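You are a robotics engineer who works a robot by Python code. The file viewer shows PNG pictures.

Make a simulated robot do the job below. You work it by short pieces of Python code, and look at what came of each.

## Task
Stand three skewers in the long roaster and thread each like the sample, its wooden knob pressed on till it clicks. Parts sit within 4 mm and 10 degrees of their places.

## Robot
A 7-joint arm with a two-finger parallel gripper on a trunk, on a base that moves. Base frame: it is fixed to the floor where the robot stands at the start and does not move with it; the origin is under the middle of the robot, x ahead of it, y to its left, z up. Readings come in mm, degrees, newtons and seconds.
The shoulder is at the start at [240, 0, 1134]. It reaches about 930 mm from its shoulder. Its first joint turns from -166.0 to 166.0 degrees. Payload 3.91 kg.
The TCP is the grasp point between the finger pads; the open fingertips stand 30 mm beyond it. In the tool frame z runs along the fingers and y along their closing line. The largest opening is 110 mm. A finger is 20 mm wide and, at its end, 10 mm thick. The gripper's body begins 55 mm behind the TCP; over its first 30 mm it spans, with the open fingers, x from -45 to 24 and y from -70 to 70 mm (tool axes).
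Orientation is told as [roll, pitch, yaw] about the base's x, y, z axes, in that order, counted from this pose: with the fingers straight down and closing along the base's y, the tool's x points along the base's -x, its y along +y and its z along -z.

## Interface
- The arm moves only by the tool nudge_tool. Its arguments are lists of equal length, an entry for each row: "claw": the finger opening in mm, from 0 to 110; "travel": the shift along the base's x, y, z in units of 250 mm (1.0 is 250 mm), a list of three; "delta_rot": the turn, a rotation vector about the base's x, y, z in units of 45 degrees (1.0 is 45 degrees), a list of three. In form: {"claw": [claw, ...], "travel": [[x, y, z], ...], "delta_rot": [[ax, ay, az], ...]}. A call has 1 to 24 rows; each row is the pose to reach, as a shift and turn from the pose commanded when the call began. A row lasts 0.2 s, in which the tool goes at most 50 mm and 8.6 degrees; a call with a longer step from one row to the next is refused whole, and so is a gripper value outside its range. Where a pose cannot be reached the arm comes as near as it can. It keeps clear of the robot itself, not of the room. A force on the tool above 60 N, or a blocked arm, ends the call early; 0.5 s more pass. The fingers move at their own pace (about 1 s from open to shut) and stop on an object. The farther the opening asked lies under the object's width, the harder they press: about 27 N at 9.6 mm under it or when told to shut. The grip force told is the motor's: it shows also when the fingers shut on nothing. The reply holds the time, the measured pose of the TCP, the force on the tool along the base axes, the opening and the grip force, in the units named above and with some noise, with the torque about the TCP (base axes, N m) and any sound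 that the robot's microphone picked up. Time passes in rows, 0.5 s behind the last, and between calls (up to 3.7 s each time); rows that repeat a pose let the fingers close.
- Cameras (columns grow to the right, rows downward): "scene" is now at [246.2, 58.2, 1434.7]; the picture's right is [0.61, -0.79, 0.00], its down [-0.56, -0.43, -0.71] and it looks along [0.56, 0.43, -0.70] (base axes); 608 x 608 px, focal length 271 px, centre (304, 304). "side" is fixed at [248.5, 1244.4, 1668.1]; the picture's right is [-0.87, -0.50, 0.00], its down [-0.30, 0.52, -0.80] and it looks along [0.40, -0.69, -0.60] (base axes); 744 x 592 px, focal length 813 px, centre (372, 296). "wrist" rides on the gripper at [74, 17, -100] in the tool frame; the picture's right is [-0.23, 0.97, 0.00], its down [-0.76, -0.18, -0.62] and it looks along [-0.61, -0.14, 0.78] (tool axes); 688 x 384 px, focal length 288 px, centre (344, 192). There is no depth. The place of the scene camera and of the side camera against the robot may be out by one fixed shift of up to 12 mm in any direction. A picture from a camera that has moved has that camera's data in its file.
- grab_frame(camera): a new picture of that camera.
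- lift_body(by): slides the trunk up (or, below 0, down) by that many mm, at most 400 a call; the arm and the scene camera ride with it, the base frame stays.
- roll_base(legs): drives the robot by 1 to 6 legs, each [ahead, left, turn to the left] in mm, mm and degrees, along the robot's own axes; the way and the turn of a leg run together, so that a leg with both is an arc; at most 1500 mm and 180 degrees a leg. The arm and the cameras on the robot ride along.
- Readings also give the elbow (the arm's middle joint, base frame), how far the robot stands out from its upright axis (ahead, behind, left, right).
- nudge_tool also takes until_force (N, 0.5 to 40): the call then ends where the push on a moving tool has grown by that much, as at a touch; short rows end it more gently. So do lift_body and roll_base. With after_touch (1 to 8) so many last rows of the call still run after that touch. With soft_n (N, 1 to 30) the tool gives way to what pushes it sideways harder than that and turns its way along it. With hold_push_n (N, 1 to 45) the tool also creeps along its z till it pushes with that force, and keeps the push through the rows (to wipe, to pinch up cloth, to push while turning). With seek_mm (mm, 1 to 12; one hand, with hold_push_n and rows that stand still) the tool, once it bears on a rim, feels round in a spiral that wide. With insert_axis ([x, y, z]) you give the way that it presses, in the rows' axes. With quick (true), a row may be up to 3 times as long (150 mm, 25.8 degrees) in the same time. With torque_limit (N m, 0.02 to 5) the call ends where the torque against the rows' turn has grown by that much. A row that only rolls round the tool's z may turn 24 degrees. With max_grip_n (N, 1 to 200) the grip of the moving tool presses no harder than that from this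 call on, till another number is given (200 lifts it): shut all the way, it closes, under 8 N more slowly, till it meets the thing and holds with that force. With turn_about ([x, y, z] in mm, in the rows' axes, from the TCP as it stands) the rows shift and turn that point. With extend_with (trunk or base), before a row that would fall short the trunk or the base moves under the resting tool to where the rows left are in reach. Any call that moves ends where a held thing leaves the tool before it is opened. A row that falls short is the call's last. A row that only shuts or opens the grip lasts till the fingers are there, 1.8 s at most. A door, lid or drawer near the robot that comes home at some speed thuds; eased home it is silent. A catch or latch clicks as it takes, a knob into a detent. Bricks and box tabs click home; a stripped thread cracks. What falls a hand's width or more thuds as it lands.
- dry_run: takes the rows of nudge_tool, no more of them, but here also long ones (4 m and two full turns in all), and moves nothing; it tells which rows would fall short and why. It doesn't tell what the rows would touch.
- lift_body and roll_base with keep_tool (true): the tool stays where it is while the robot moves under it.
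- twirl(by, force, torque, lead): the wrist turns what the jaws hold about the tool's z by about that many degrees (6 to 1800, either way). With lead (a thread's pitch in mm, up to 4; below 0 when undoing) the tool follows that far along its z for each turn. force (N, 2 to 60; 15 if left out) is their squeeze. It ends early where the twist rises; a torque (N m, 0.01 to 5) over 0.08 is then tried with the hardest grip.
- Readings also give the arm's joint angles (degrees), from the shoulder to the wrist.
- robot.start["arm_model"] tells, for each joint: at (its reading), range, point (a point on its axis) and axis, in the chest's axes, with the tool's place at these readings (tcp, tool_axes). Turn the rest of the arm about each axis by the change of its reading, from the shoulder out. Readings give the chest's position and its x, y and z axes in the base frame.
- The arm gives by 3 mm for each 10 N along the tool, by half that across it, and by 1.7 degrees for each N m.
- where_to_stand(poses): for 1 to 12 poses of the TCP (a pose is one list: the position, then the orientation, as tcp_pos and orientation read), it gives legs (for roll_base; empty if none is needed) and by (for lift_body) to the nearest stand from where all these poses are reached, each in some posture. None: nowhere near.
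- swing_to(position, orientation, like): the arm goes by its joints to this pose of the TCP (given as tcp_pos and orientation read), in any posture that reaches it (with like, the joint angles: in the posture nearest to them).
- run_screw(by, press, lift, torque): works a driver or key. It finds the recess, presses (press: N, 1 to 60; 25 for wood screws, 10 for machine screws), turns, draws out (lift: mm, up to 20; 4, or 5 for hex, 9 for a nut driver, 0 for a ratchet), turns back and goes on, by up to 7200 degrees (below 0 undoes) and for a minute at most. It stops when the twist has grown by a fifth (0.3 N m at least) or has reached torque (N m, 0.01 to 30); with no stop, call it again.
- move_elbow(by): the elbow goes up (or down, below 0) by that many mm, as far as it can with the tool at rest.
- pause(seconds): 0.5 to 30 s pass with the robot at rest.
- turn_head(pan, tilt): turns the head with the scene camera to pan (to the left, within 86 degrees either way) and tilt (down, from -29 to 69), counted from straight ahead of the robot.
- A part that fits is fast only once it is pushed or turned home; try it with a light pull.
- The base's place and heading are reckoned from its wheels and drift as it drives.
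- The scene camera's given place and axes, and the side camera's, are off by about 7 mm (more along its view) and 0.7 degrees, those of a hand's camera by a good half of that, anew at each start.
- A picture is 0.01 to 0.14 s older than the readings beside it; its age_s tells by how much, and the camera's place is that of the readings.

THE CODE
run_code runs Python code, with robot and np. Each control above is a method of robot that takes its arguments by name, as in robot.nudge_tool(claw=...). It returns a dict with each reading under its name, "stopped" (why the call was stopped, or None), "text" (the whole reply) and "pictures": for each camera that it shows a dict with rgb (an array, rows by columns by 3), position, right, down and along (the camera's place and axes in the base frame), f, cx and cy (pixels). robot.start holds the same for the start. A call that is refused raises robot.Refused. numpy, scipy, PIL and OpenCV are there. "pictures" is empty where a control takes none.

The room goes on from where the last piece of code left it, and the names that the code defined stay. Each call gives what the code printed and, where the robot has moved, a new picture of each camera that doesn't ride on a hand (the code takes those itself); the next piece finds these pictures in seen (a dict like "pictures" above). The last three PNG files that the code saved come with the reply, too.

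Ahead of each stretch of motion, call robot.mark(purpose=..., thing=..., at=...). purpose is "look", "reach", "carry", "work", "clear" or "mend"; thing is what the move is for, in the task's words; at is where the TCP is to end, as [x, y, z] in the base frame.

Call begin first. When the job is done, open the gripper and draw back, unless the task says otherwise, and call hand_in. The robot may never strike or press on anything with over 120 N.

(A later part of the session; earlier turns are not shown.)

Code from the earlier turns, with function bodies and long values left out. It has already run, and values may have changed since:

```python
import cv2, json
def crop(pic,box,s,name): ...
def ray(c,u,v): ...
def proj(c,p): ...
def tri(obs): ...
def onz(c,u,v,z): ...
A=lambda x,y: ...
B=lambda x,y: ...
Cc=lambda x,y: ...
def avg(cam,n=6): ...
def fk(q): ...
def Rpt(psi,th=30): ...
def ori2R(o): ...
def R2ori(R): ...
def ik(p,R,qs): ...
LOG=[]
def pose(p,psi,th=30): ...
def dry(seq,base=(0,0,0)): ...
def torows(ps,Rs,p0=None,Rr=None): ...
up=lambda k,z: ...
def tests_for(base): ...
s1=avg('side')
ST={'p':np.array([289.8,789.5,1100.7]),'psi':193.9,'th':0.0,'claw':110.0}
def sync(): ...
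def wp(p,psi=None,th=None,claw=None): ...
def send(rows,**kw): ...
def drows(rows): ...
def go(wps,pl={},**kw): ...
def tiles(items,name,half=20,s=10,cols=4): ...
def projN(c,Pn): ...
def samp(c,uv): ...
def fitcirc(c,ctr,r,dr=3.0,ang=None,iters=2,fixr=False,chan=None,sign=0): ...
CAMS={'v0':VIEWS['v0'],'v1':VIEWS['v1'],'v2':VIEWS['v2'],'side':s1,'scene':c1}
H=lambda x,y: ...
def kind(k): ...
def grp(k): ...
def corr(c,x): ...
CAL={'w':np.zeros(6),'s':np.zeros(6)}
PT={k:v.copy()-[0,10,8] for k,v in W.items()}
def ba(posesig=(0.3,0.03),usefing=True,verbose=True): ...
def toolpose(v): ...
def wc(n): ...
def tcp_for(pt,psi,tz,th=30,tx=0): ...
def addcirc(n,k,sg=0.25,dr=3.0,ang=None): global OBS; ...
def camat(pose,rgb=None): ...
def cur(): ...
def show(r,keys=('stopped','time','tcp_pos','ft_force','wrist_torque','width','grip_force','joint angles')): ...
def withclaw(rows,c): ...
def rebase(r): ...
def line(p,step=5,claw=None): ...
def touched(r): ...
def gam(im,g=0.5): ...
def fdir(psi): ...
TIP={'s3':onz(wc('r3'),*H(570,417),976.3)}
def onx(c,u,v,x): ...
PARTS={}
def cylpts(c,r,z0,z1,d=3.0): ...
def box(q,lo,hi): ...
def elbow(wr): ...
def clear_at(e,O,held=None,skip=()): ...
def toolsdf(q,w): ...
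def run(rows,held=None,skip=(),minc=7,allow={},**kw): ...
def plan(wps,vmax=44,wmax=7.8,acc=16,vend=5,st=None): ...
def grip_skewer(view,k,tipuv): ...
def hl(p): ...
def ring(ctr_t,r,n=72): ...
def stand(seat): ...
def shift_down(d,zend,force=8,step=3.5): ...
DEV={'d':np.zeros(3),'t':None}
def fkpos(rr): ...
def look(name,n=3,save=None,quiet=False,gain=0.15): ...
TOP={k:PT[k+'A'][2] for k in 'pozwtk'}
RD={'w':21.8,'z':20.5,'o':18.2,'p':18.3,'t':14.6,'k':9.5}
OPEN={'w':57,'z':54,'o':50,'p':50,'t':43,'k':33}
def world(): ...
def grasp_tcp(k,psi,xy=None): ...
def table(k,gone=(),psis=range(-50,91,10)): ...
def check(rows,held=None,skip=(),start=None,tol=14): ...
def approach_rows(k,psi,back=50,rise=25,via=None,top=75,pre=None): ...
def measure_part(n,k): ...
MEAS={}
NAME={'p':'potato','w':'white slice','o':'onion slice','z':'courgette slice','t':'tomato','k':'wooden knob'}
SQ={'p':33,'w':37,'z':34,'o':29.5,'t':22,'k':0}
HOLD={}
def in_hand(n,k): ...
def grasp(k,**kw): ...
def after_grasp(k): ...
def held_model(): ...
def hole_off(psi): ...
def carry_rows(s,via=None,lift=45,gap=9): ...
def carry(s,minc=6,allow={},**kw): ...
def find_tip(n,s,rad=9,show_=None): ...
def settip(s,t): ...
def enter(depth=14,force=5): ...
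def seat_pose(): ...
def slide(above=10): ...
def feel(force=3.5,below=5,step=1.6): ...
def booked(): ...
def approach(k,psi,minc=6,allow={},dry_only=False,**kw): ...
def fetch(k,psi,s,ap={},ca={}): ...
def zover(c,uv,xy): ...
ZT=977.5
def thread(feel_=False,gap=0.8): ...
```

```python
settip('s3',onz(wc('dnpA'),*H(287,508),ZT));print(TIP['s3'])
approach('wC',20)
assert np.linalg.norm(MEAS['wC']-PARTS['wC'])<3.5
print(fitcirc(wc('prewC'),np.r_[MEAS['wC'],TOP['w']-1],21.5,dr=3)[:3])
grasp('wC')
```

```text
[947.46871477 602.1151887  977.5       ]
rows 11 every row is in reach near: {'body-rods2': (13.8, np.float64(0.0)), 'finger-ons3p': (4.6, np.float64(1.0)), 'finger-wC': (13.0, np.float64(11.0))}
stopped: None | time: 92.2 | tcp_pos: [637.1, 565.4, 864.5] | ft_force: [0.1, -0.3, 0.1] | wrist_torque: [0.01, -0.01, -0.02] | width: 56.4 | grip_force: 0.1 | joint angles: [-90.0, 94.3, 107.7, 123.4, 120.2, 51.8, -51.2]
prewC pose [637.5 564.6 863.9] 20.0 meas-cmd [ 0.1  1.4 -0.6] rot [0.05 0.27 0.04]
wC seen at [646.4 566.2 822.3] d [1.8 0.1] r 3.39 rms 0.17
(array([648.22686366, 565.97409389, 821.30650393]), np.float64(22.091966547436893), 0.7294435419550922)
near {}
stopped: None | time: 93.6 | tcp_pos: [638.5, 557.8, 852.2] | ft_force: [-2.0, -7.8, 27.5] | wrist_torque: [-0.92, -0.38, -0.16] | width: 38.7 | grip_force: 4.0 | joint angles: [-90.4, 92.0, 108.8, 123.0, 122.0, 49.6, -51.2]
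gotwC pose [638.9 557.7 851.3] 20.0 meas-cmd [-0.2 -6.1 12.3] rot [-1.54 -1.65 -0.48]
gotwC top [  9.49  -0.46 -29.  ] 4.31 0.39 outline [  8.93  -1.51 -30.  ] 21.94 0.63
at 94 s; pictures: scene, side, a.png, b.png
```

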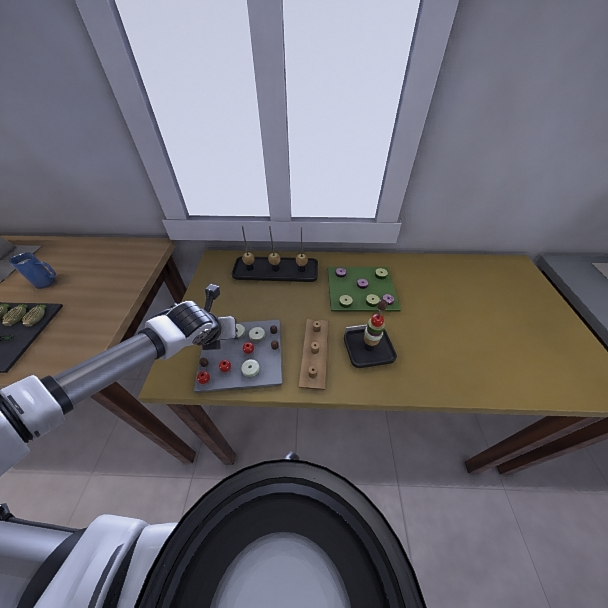

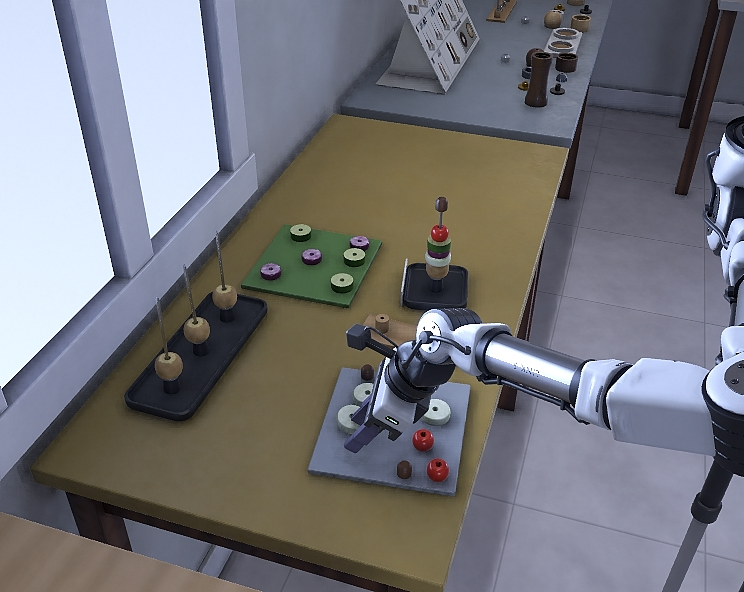

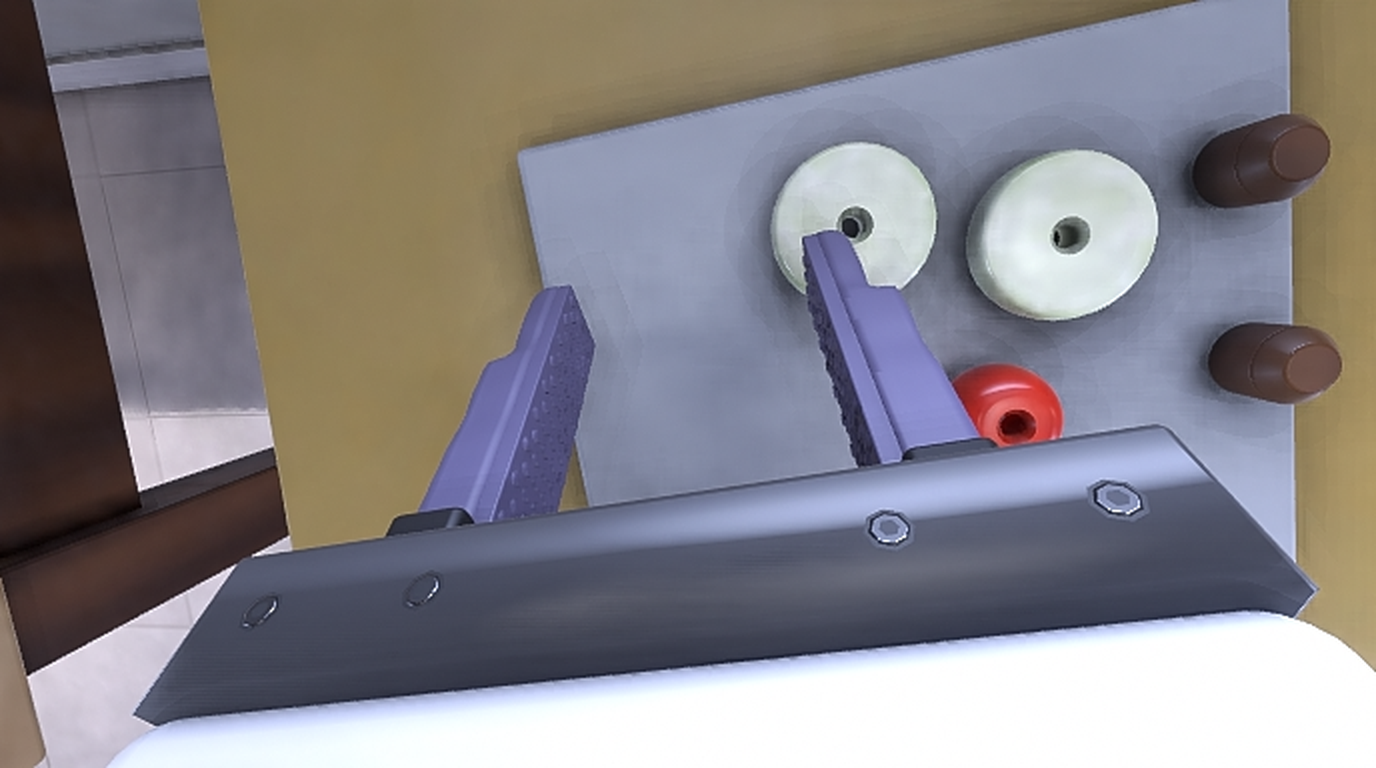

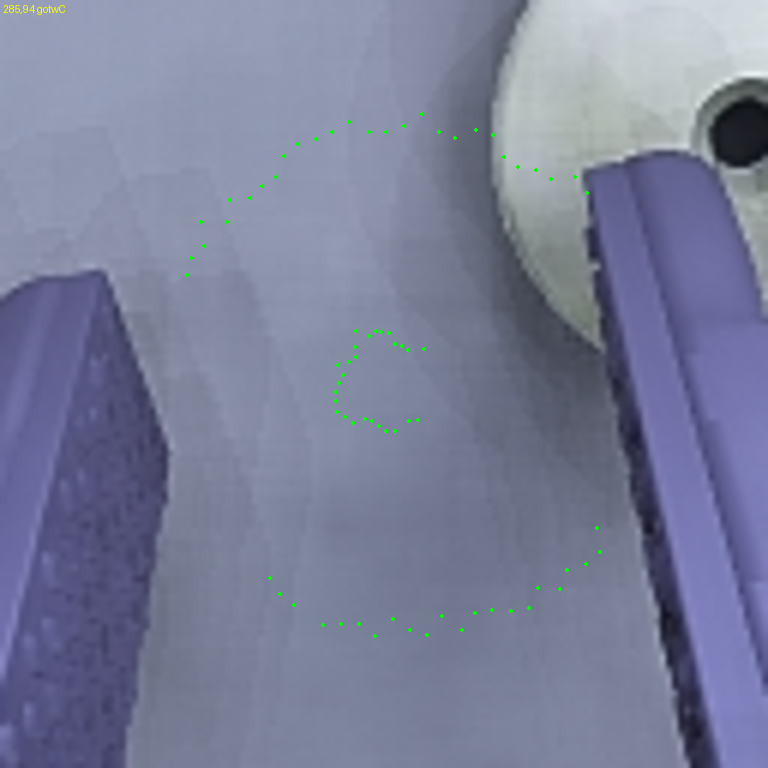

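```python
ST['p']=LOG[-1]['cmd'][:3].copy();sync();HOLD.clear()
print(LOG[-1]['r']['text'])
robot.mark(purpose='mend',thing='white slice',at=(ST['p']+[0,0,27]).round().tolist())
r=send(plan([wp(ST['p']+[0,0,27])]));show(r);print(r['robot x, y, heading'],r['chest position'],r['chest axes'])
look('mend1',save='a.png')
sd=avg('side');crop(sd,(280,340,500,510),5,'b.png')
for n in ('prewC','mend1'):
    c=wc(n);print(n)
    for k,p in (('wC',onz(wc('prewC'),*H(854,225),TOP['w'])),('wA',PT['wA']),('tA',PT['tA'])):
        ctr,rr,rms,e=fitcirc(c,p,4.7,dr=3,sign=1,iters=3);print('  ',k,ctr.round(1),round(rr,2),round(rms,2),(ctr-PT[k]).round(1))
```

```text
time: 93.6
tcp_pos: [638.5, 557.8, 852.2]
orientation: [2.3, 31.0, -159.3]
ft_force: [-2.0, -7.8, 27.5]
wrist_torque: [-0.92, -0.38, -0.16]
width: 38.7
grip_force: 4.0
joint angles: [-90.4, 92.0, 108.8, 123.0, 122.0, 49.6, -51.2]
elbow: [202.9, 613.1, 1131.8]
joints allow a turn about the tool's z of: [270.0, -180.0]
trunk travel left (down, up): [-652.0, 31.0]
robot x, y, heading: [29.9, 198.3, 13.9]
stands out: [708.0, 340.0, 426.0, 340.0]
chest position: [162.2, 229.7, 1135.2]
chest axes: [[0.9705, 0.2409, 0.0023], [-0.2409, 0.9705, 0.0009], [-0.0021, -0.0014, 1.0]]
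head pan, tilt: [0.1, 48.0]
stopped: None | time: 94.5 | tcp_pos: [637.4, 564.8, 866.2] | ft_force: [-0.9, -0.1, -0.3] | wrist_torque: [0.02, 0.02, 0.01] | width: 37.2 | grip_force: 0.1 | joint angles: [-90.1, 94.8, 107.6, 123.6, 120.1, 51.2, -51.4]
[29.9, 198.4, 14.0] [164.0, 229.5, 1135.0] [[0.9704, 0.2413, 0.0], [-0.2413, 0.9704, -0.0001], [-0.0001, 0.0001, 1.0]]
mend1 pose [637.5 563.5 866.2] 20.0 meas-cmd [-1.8  0.5 -1.6] rot [-0.02 -0.17  0.08]
prewC
   wC [676.2 530.8 822.3] 4.77 0.07 [ 31.6 -35.3   0. ]
   wA [681.5 476.4 822.3] 4.72 0.05 [ 0.2 -0.4  0. ]
   tA [631.2 481.6 832.3] 4.74 0.08 [-0.7 -0.3  0. ]
mend1
   wC [679.7 534.1 822.3] 4.1 0.15 [ 35.  -31.9   0. ]
   wA [683.6 478.8 822.3] 4.72 0.06 [2.2 2.  0. ]
   tA [633.5 483.8 832.3] 4.72 0.06 [1.7 2.  0. ]
at 95 s; pictures: scene, side, a.png, b.png
```

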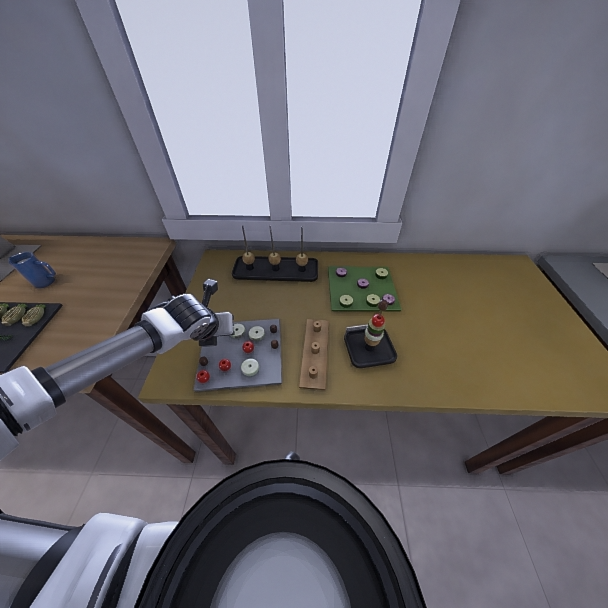

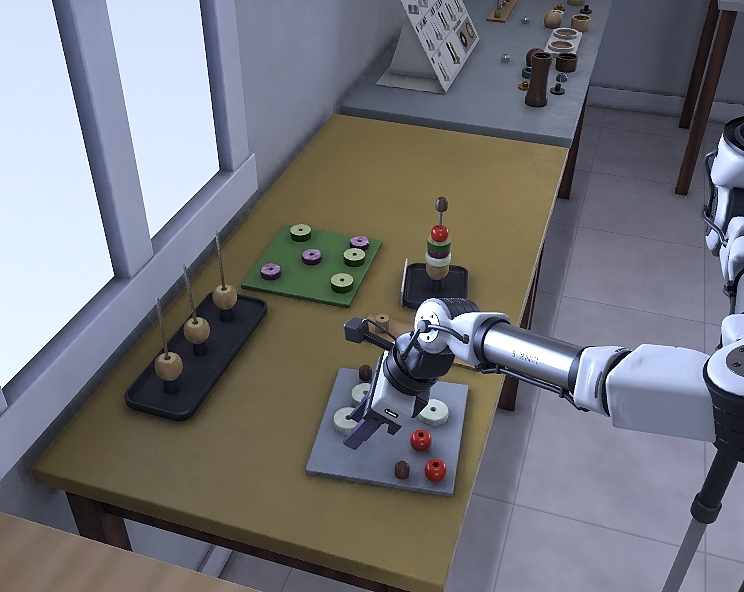

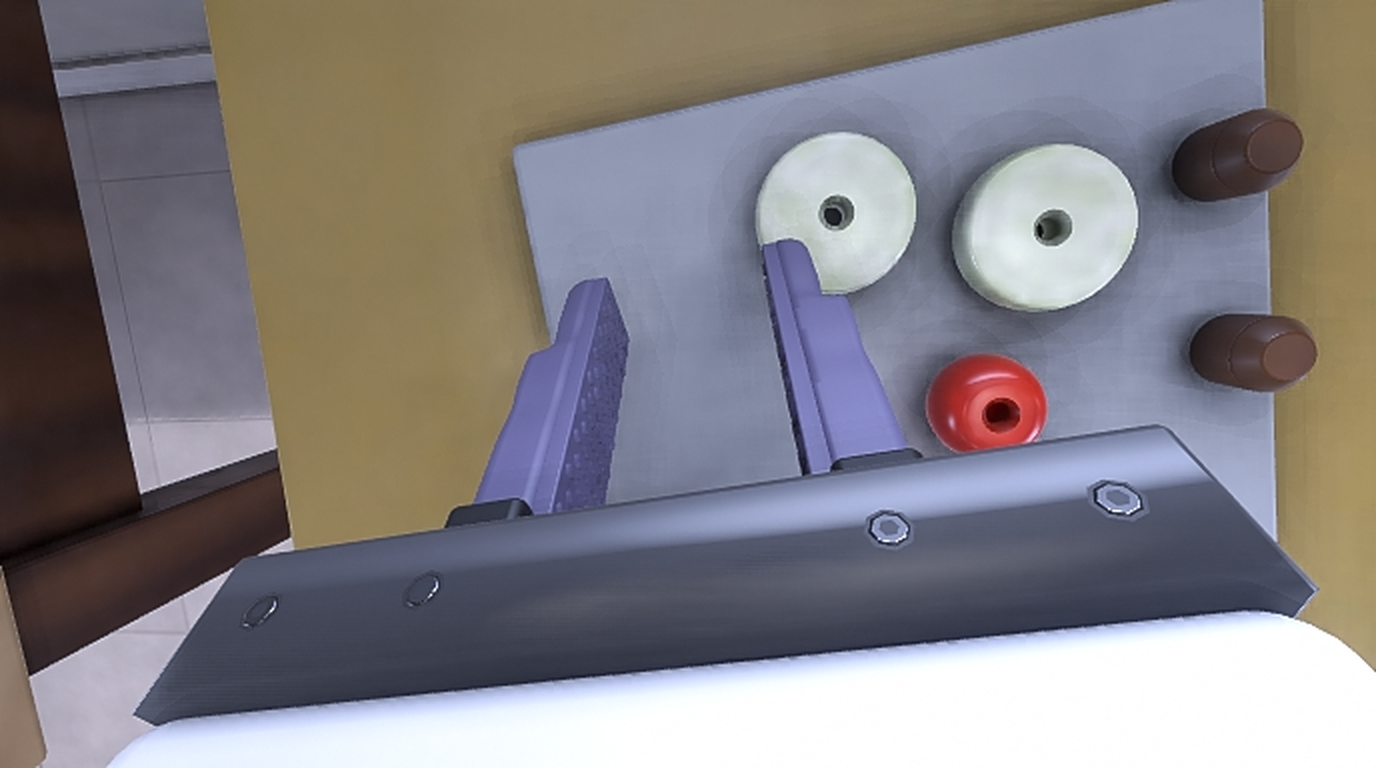

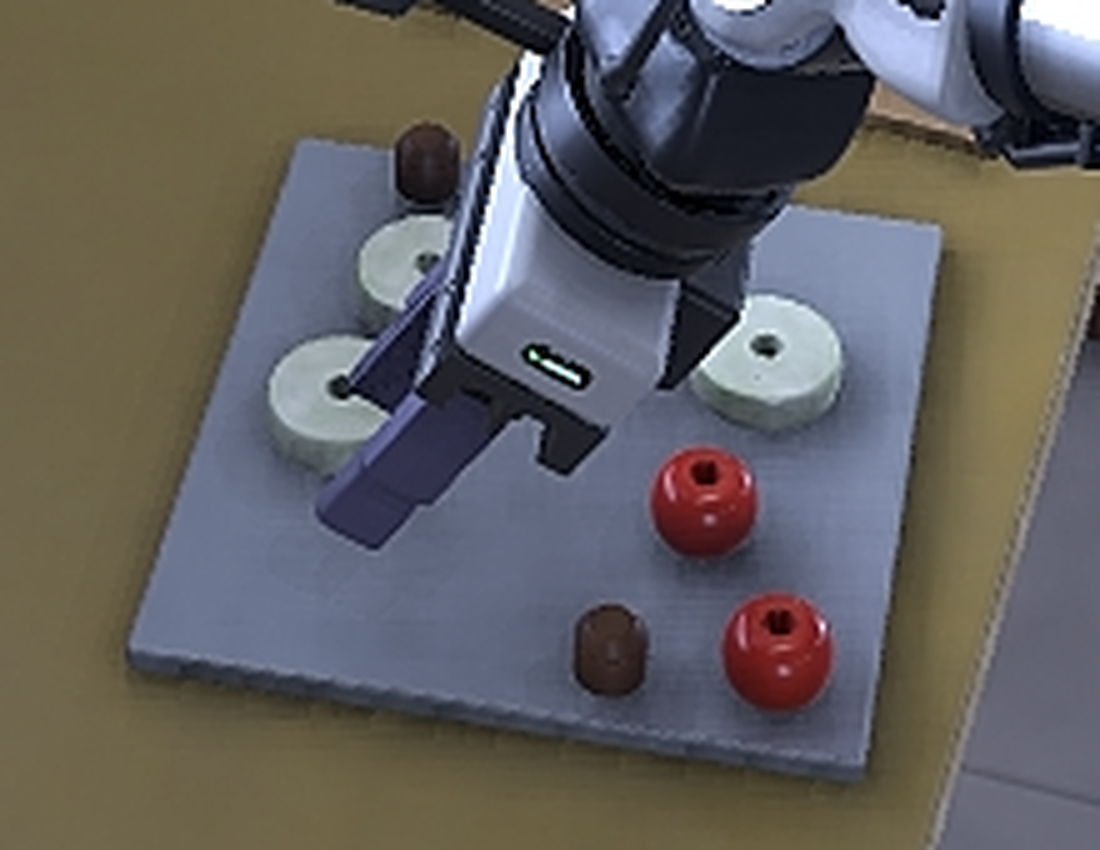

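```python
def rectify(c,ctr,half=90,res=0.5):
    g=np.arange(-half,half,res);X,Y=np.meshgrid(ctr[0]+g,ctr[1]+g);uv=projN(c,np.stack([X,Y,np.full_like(X,ctr[2])],-1))
    return X,Y,cv2.remap(c['rgb'],(uv[...,0]-.5).astype(np.float32),(uv[...,1]-.5).astype(np.float32),cv2.INTER_LINEAR).astype(np.float32)
def colour(I,k):
    R,G,B=I[...,0]+1,I[...,1]+1,I[...,2]+1
    return {'w':(G>R*0.99)&(G>B*0.97)&(B>0.8*G)&(G>110),'z':(G>R*0.99)&(B<0.86*G)&(R>0.8*G)&(G>100),'o':(R>G*1.06)&(B>G*1.1)&(R>90),'t':(R>1.7*G)&(R>1.7*B)&(R>95),
            'p':(R>G*1.02)&(G>1.15*B)&(R>110),'k':(R>1.12*G)&(R>1.1*B)&(R<1.9*G)&(G<1.22*B)&(R<175)}[k].astype(np.float32)
def disk(r0,r1,res=0.5):
    n=int(r1/res)+1;y,x=np.mgrid[-n:n+1,-n:n+1]*res;d=np.hypot(x,y);K=((d>=r0)&(d<=r1)).astype(np.float32);return K/K.sum()
def find_parts(c,kd,ctr,half=90,z=None):
    z=(TOP[kd]-(10 if kd=='k' else 0)) if z is None else z
    X,Y,I=rectify(c,[ctr[0],ctr[1],z],half);M=colour(I,kd);F=lambda A,K:cv2.filter2D(A,-1,K)
    if kd=='k': Sc=F(M,disk(0,9.5))-F(M,disk(10,14));thr=0.55
    else:
        L=I.mean(-1);ring_=F(L,disk(5.2,7.5));Sc=(ring_-F(L,disk(0,4.4)))/(ring_+1)*(F(M,disk(5.5,min(RD[kd]-3,13)))>0.7);thr=0.15
    out=[]
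    while Sc.max()>thr:
        j=np.unravel_index(Sc.argmax(),Sc.shape);p=np.array([X[j],Y[j],z]);sc_=Sc[j];Sc[np.hypot(X-p[0],Y-p[1])<16]=0
        q,rr,rms,e=fitcirc(c,p,9.5,dr=2.2,iters=3) if kd=='k' else fitcirc(c,p,4.7,dr=1.1,sign=1,iters=3)
        out.append((q,rr,rms,e,sc_))
    return sorted(out,key=lambda o:np.linalg.norm(o[0][:2]-np.array(ctr[:2])))
def measure_part(n,k):
    c=wc(n);f=find_parts(c,k[0],PARTS[k]);assert f,'no such part in view'
    ctr,rr,rms,e,sc_=f[0];print(k,'seen at',ctr.round(1),'d',(ctr[:2]-PARTS[k]).round(1),'r',round(rr,2),'rms',round(rms,2),'score',round(float(sc_),2))
    u=proj(c,ctr);tiles([(c['rgb'],u,list(e[::2])+[(*u,(255,0,0))],n)],'b.png',half=60,s=5,cols=1)
    assert (abs(rr-4.72)<0.3 and rms<0.15) if k[0]!='k' else (abs(rr-RD['k'])<1 and rms<0.35),'poor fit'
    MEAS[k]=ctr[:2].copy();return ctr
for n,kd,ctr in (('mend1','w',PT['wC']),('prewC','w',PT['wC']),('mend1','t',PT['tA']),('mend1','k',PT['kA']),('prepC','o',PT['oB']),('prepC','z',PT['zB']),('prepC','p',PT['pC']),('v1','k',PT['kC'])):
    print(n,kd,[(f[0][:2].round(1).tolist(),round(f[1],2),round(f[2],2),round(float(f[4]),2)) for f in find_parts(wc(n),kd,ctr,110)])
sc=corr(s1,CAL['s'])
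for k,a,b in (('wB',(777,344),(764,346)),('tB',(717,470),(705,472)),('tC',(793,620),(780,622)),('kC',(623,648),(611,650)),('kA',(438,160),(427,162)),('wA',(440,261),(428,263))):
    print(k,(onz(sc,*B(*b),825)-onz(sc,*B(*a),825)).round(1))
```

```text
mend1 w [([679.2, 534.8], np.float64(4.72), 0.05, 0.61), ([683.6, 478.8], np.float64(4.72), 0.06, 0.62)]
prewC w [([676.2, 530.8], np.float64(4.78), 0.06, 0.56), ([681.5, 476.4], np.float64(4.72), 0.05, 0.6), ([672.3, 456.3], np.float64(3.94), 0.31, 0.15)]
mend1 t [([633.5, 483.8], np.float64(4.72), 0.06, 0.66)]
mend1 k [([709.4, 434.6], np.float64(10.16), 0.3, 0.63), ([660.3, 414.8], np.float64(9.99), 0.33, 0.66)]
prepC o [([950.7, 215.3], np.float64(4.74), 0.05, 0.6), ([988.2, 291.3], np.float64(4.7), 0.07, 0.57), ([897.6, 132.9], np.float64(4.67), 0.06, 0.6)]
prepC z []
prepC p [([924.7, 270.5], np.float64(4.73), 0.05, 0.53), ([1031.4, 272.7], np.float64(2.71), 0.16, 0.3), ([813.2, 176.0], np.float64(4.76), 0.23, 0.26)]
v1 k [([568.1, 576.7], np.float64(9.98), 0.1, 0.95)]
wB [2.9 2.6 0. ]
tB [2.5 2.3 0. ]
tC [2.7 2.4 0. ]
kC [2.4 2.2 0. ]
kA [2.4 2.4 0. ]
wA [2.6 2.5 0. ]
at 95 s; pictures: none, as the robot has not moved
```

```python
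_col=colour
def colour(I,k):
    if k!='z': return _col(I,k)
    R,G,B=I[...,0]+1,I[...,1]+1,I[...,2]+1
    return ((G>R*0.96)&(B<0.93*G)&(R>0.8*G)&(G>100)).astype(np.float32)
for n,ctr in (('prepC',PT['zB']),('atpC',PT['zA']),('v5',PT['zC'])): print([(f[0][:2].round(1).tolist(),round(f[1],2),round(f[2],2),round(float(f[4]),2)) for f in find_parts(wc(n),'z',ctr,110)])
for k in PARTS:
    if k[0] in 'wtk': PARTS[k]=PARTS[k]+[2.5,2.4]
PARTS['wC']=np.array([679.4,535.0]);RD['k']=10;RD['w']=22
table('wC',psis=range(-60,91,10));table('wA',psis=range(-60,91,10));table('wA',('wC',),psis=range(-40,-9,5))
def grasp(k):
    psi=ST['psi'];g=grasp_tcp(k,psi,MEAS[k]);cmd=g-0.5*DEV['d']
    robot.mark(purpose='reach',thing=NAME[k[0]],at=g.round().tolist())
    rows=plan([wp(cmd+[0,0,8],claw=OPEN[k[0]]),wp(cmd)],vmax=5,wmax=1,acc=8,vend=3);w=check(rows,skip=(k,));print('near',{f'{a}-{b}':v[0] for (a,b),v in w.items()})
    assert all(v[0]>3 for v in w.values()),w
    r=send(withclaw(rows,SQ[k[0]]),until_force=6);show(r)
    if r['stopped']:
        ST['p'][2]=(r['tcp_pos'][2]+fkpos(r)[2])/2;ST['claw']=r['width'];sync();look('stop'+k,save='a.png');raise RuntimeError('touched on the way down')
    assert r['grip_force']>7 and np.linalg.norm(r['ft_force'])<8,'odd grip'
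    return after_grasp(k)
```

```text
[([881.7, 179.0], np.float64(4.7), 0.05, 0.64)]
[([1011.7, 159.4], np.float64(4.51), 0.07, 0.61)]
[([859.8, 257.9], np.float64(4.65), 0.06, 0.56)]
wC -60:11 -50:8 -40:2 -30:-2 -20:-4 -10:-5 0:-5 10:-5 20:-3 30:-1 40:2 50:8 60:13 70:17 80:22 90:18
wA -60:0 -50:5 -40:7 -30:2 -20:-1 -10:-4 0:-5 10:-5 20:-6 30:-4 40:-3 50:-3 60:-3 70:-4 80:-4 90:-5
wA -40:10 -35:12 -30:13 -25:13 -20:10 -15:8 -10:5
at 95 s; pictures: none, as the robot has not moved
```

```python
g=grasp_tcp('wC',58)
robot.mark(purpose='reach',thing='white slice',at=g.round().tolist())
p0=ST['p'].copy()
r=run(plan([wp((p0+g)/2*[1,1,0]+[0,0,877],39,claw=57),wp(g+[0,0,24],58)]))
look('prewC',save='a.png');measure_part('prewC','wC');assert np.linalg.norm(MEAS['wC']-PARTS['wC'])<3.5
grasp('wC')
```

```text
rows 8 near: {'finger-wC': 12.9}
stopped: None | time: 96.5 | tcp_pos: [674.9, 529.1, 864.3] | ft_force: [0.0, 0.8, -0.1] | wrist_torque: [-0.01, -0.01, -0.04] | width: 57.2 | grip_force: 0.0 | joint angles: [-73.8, 88.1, 103.8, 121.0, 129.1, 81.7, -97.4]
prewC pose [674.8 528.2 864.5] 58.0 meas-cmd [-0.5 -0.2  0.1] rot [-0.03  0.07 -0.07]
wC seen at [679.  534.8 822.3] d [-0.4 -0.2] r 4.78 rms 0.06 score 0.57
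near {'finger-wA': 12.0}
stopped: None | time: 98.5 | tcp_pos: [675.0, 526.9, 841.0] | ft_force: [-0.1, -0.9, 2.0] | wrist_torque: [0.03, -0.01, -0.01] | width: 42.9 | grip_force: 14.0 | joint angles: [-73.4, 86.2, 106.5, 120.1, 132.2, 80.6, -98.3]
gotwC pose [674.7 526.6 841. ] 58.0 meas-cmd [-0.4 -1.9  0.7] rot [-0.01 -0.02 -0.25]
gotwC top [  9.38   0.13 -18.68] 4.77 0.05 outline [  9.43  -0.22 -19.68] 21.52 0.05
at 99 s; pictures: scene, side, a.png, b.png
```

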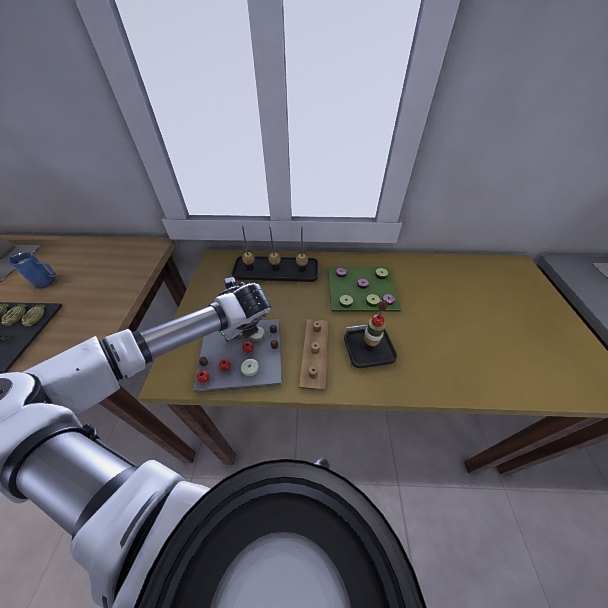

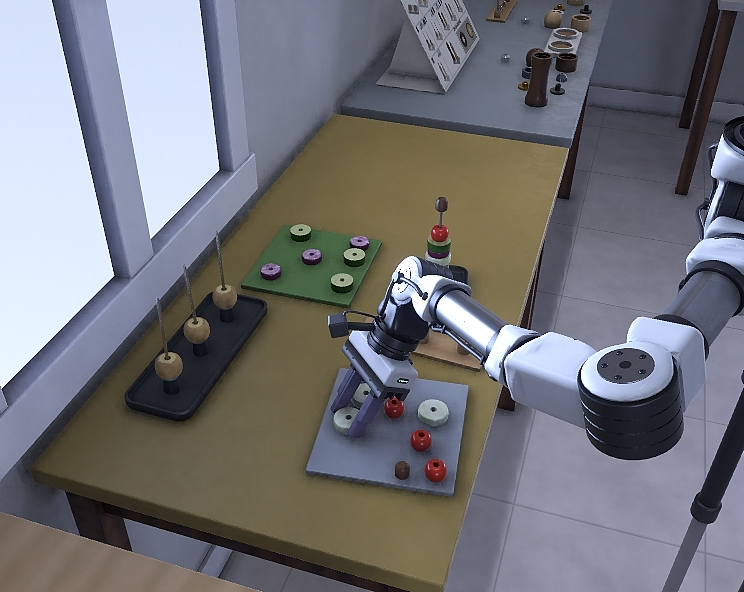

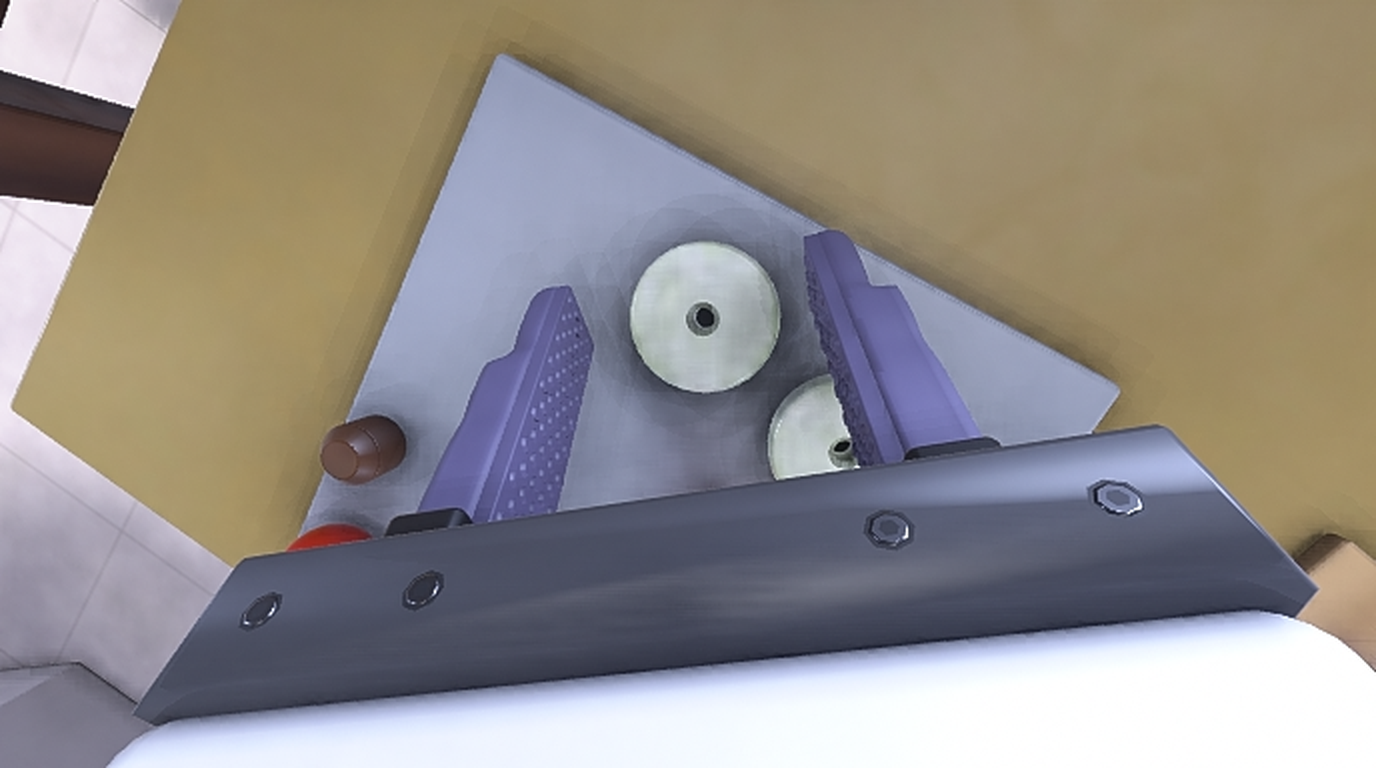

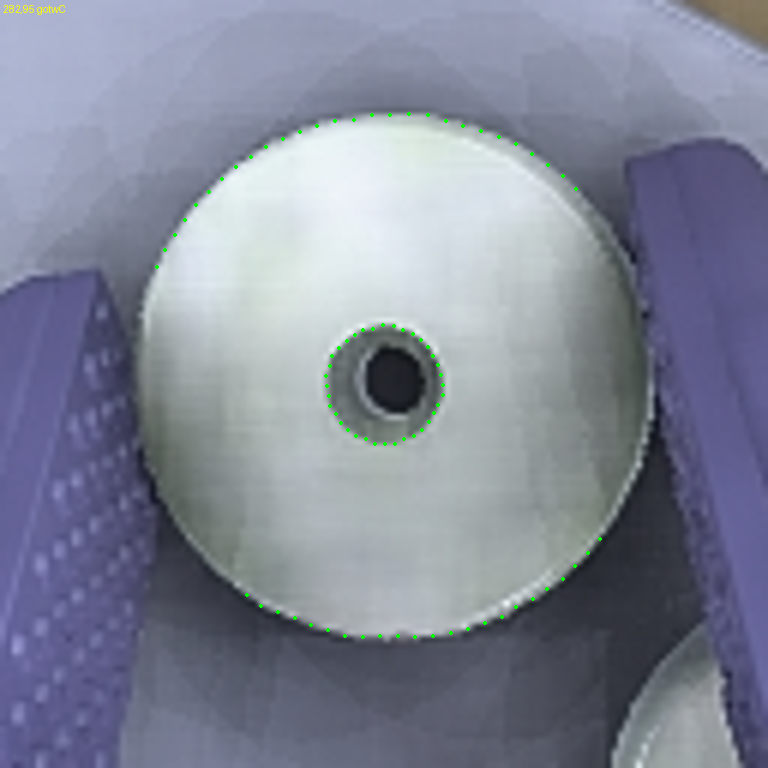

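```python
carry('s3')
t,it=find_tip('atwC','s3');tiles([it],'c.png',half=16,s=12,cols=1)
```

```text
rows 11 near: {'finger-wA': 12.0, 'held-wA': 12.9, 'held-rods3': 13.7}
stopped: None | time: 101.1 | tcp_pos: [906.2, 587.6, 1019.9] | ft_force: [-0.1, 0.4, 0.4] | wrist_torque: [0.03, 0.01, -0.02] | width: 42.9 | grip_force: 14.3 | joint angles: [-50.3, 94.8, 87.2, 71.2, 100.5, 67.4, -28.6]
atwC pose [ 906.9  586.7 1019.9] 19.000000000000004 meas-cmd [-0.2 -1.7 -0.3] rot [ 0.27 -0.03  0.09]
atwC top [  9.38   0.16 -18.68] 4.78 0.05 outline [  9.39  -0.21 -19.68] 21.62 0.07
s3 tip [946.3 599.9 977.5] d [-1.2 -2.2] lean [-0.7 -1.6]
at 101 s; pictures: scene, side, a.png, b.png, c.png
```

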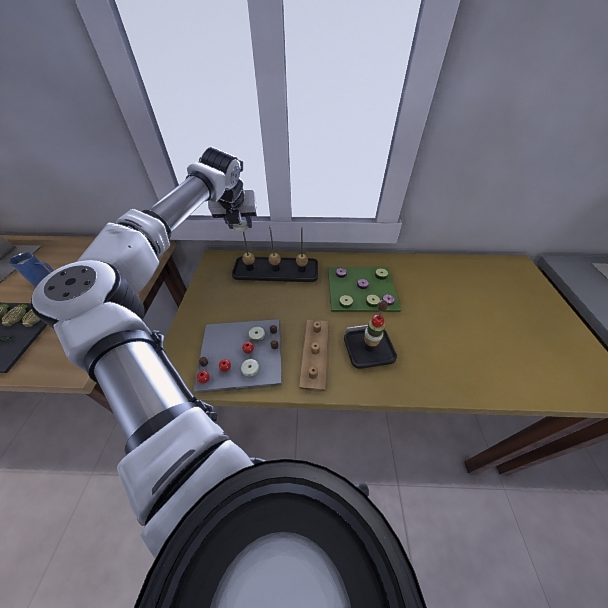

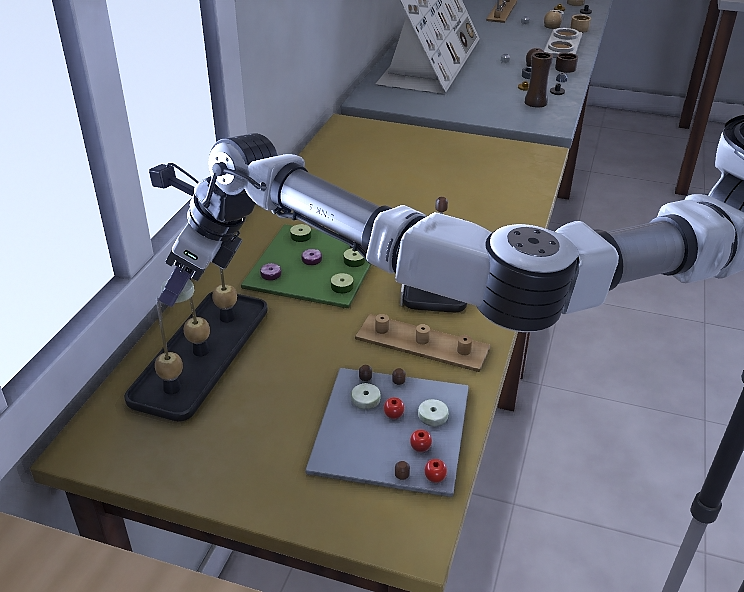

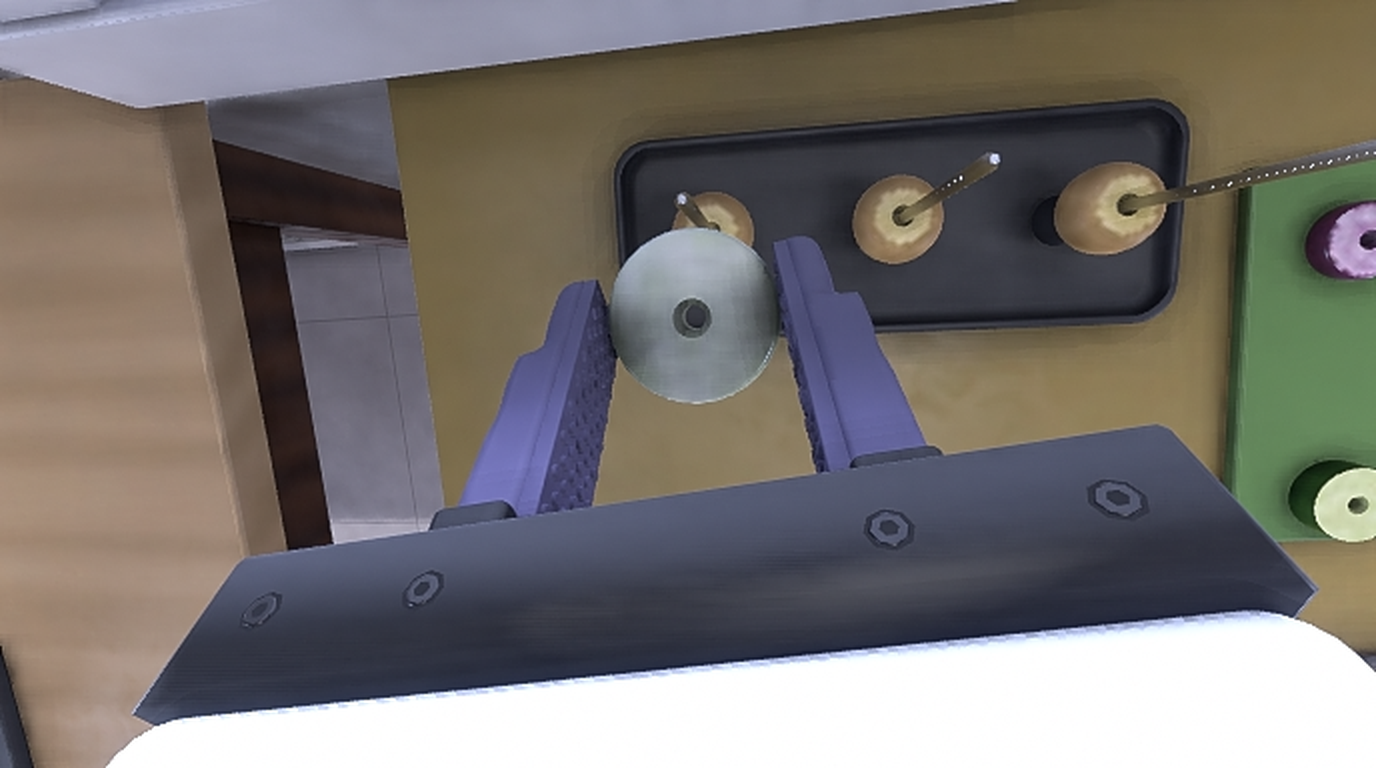

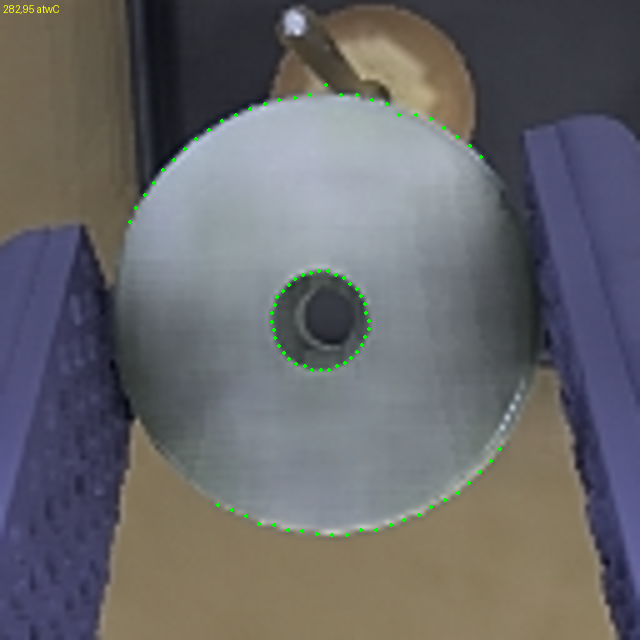

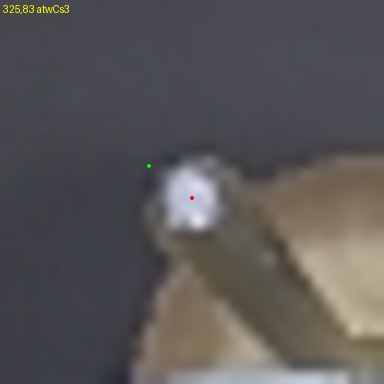

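```python
def thread(feel_=False,gap=0.8):
    k,s=HOLD['k'],HOLD['s'];t,it=find_tip('at'+k,s);assert np.linalg.norm((t-PT['R'+s])[:2])<7.5
    settip(s,t);a0,b0=HOLD['a'].copy(),HOLD['b'].copy();r=enter()
    look('in'+k,quiet=True,save='a.png');it2=in_hand('in'+k,k);tiles([it,it2],'c.png',half=50,s=5,cols=2)
    moved=np.linalg.norm(HOLD['a']-a0);HOLD.update(a=a0,b=b0)
    assert not r['stopped'] and np.linalg.norm(r['ft_force'])<4 and moved<0.8,('not in',moved)
    finish(feel_,gap)
def finish(feel_=False,gap=0.8):
    k=HOLD['k']
    if feel_: slide(6);r=feel()
    else: r=slide(gap)
    look('dn'+k,save='a.png');sd=avg('side');crop(sd,(120,200,300,420),4,'b.png')
    assert np.linalg.norm(r['ft_force'])<10
thread(feel_=True)
```

```text
s3 tip [946.3 599.9 977.5] d [-1.2 -2.2] lean [-0.7 -1.6]
stopped: None | time: 103.7 | tcp_pos: [937.3, 596.9, 997.5] | ft_force: [0.0, 0.6, -1.0] | wrist_torque: [-0.03, 0.01, 0.03] | width: 42.9 | grip_force: 14.5 | joint angles: [-44.5, 92.7, 88.1, 60.8, 100.5, 65.2, -23.9]
inwC top [  9.37   0.15 -18.68] 4.78 0.05 outline [  9.42  -0.23 -19.68] 21.61 0.04
stopped: None | time: 105.3 | tcp_pos: [937.0, 599.3, 902.6] | ft_force: [-0.5, -1.0, -0.1] | wrist_torque: [0.0, 0.02, 0.03] | width: 42.9 | grip_force: 14.3 | joint angles: [-44.3, 85.8, 92.4, 60.2, 105.0, 58.1, -25.2]
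stopped: stopped in row 7: the force on the tool changed by as much as was asked; the commanded pose now lies on the row's line, as far along as the tool got | time: 107.4 | tcp_pos: [937.3, 599.8, 899.3] | ft_force: [-0.6, 1.4, 0.7] | wrist_torque: [0.01, -0.03, 0.02] | width: 42.9 | grip_force: 14.1 | joint angles: [-44.0, 85.3, 92.6, 59.4, 105.1, 57.6, -24.8]
  >> ["stopped in row 7: the force on the tool changed by as much as was asked; the commanded pose now lies on the row's line, as far along as the tool got"]
ended -0.5 above the reckoned seat
dnwC pose [937.7 598.3 898.3] 19.000000000000004 meas-cmd [-0.5 -0.2 -0.6] rot [ 0.3  -0.13  0.19]
at 107 s; pictures: scene, side, c.png, a.png, b.png
```

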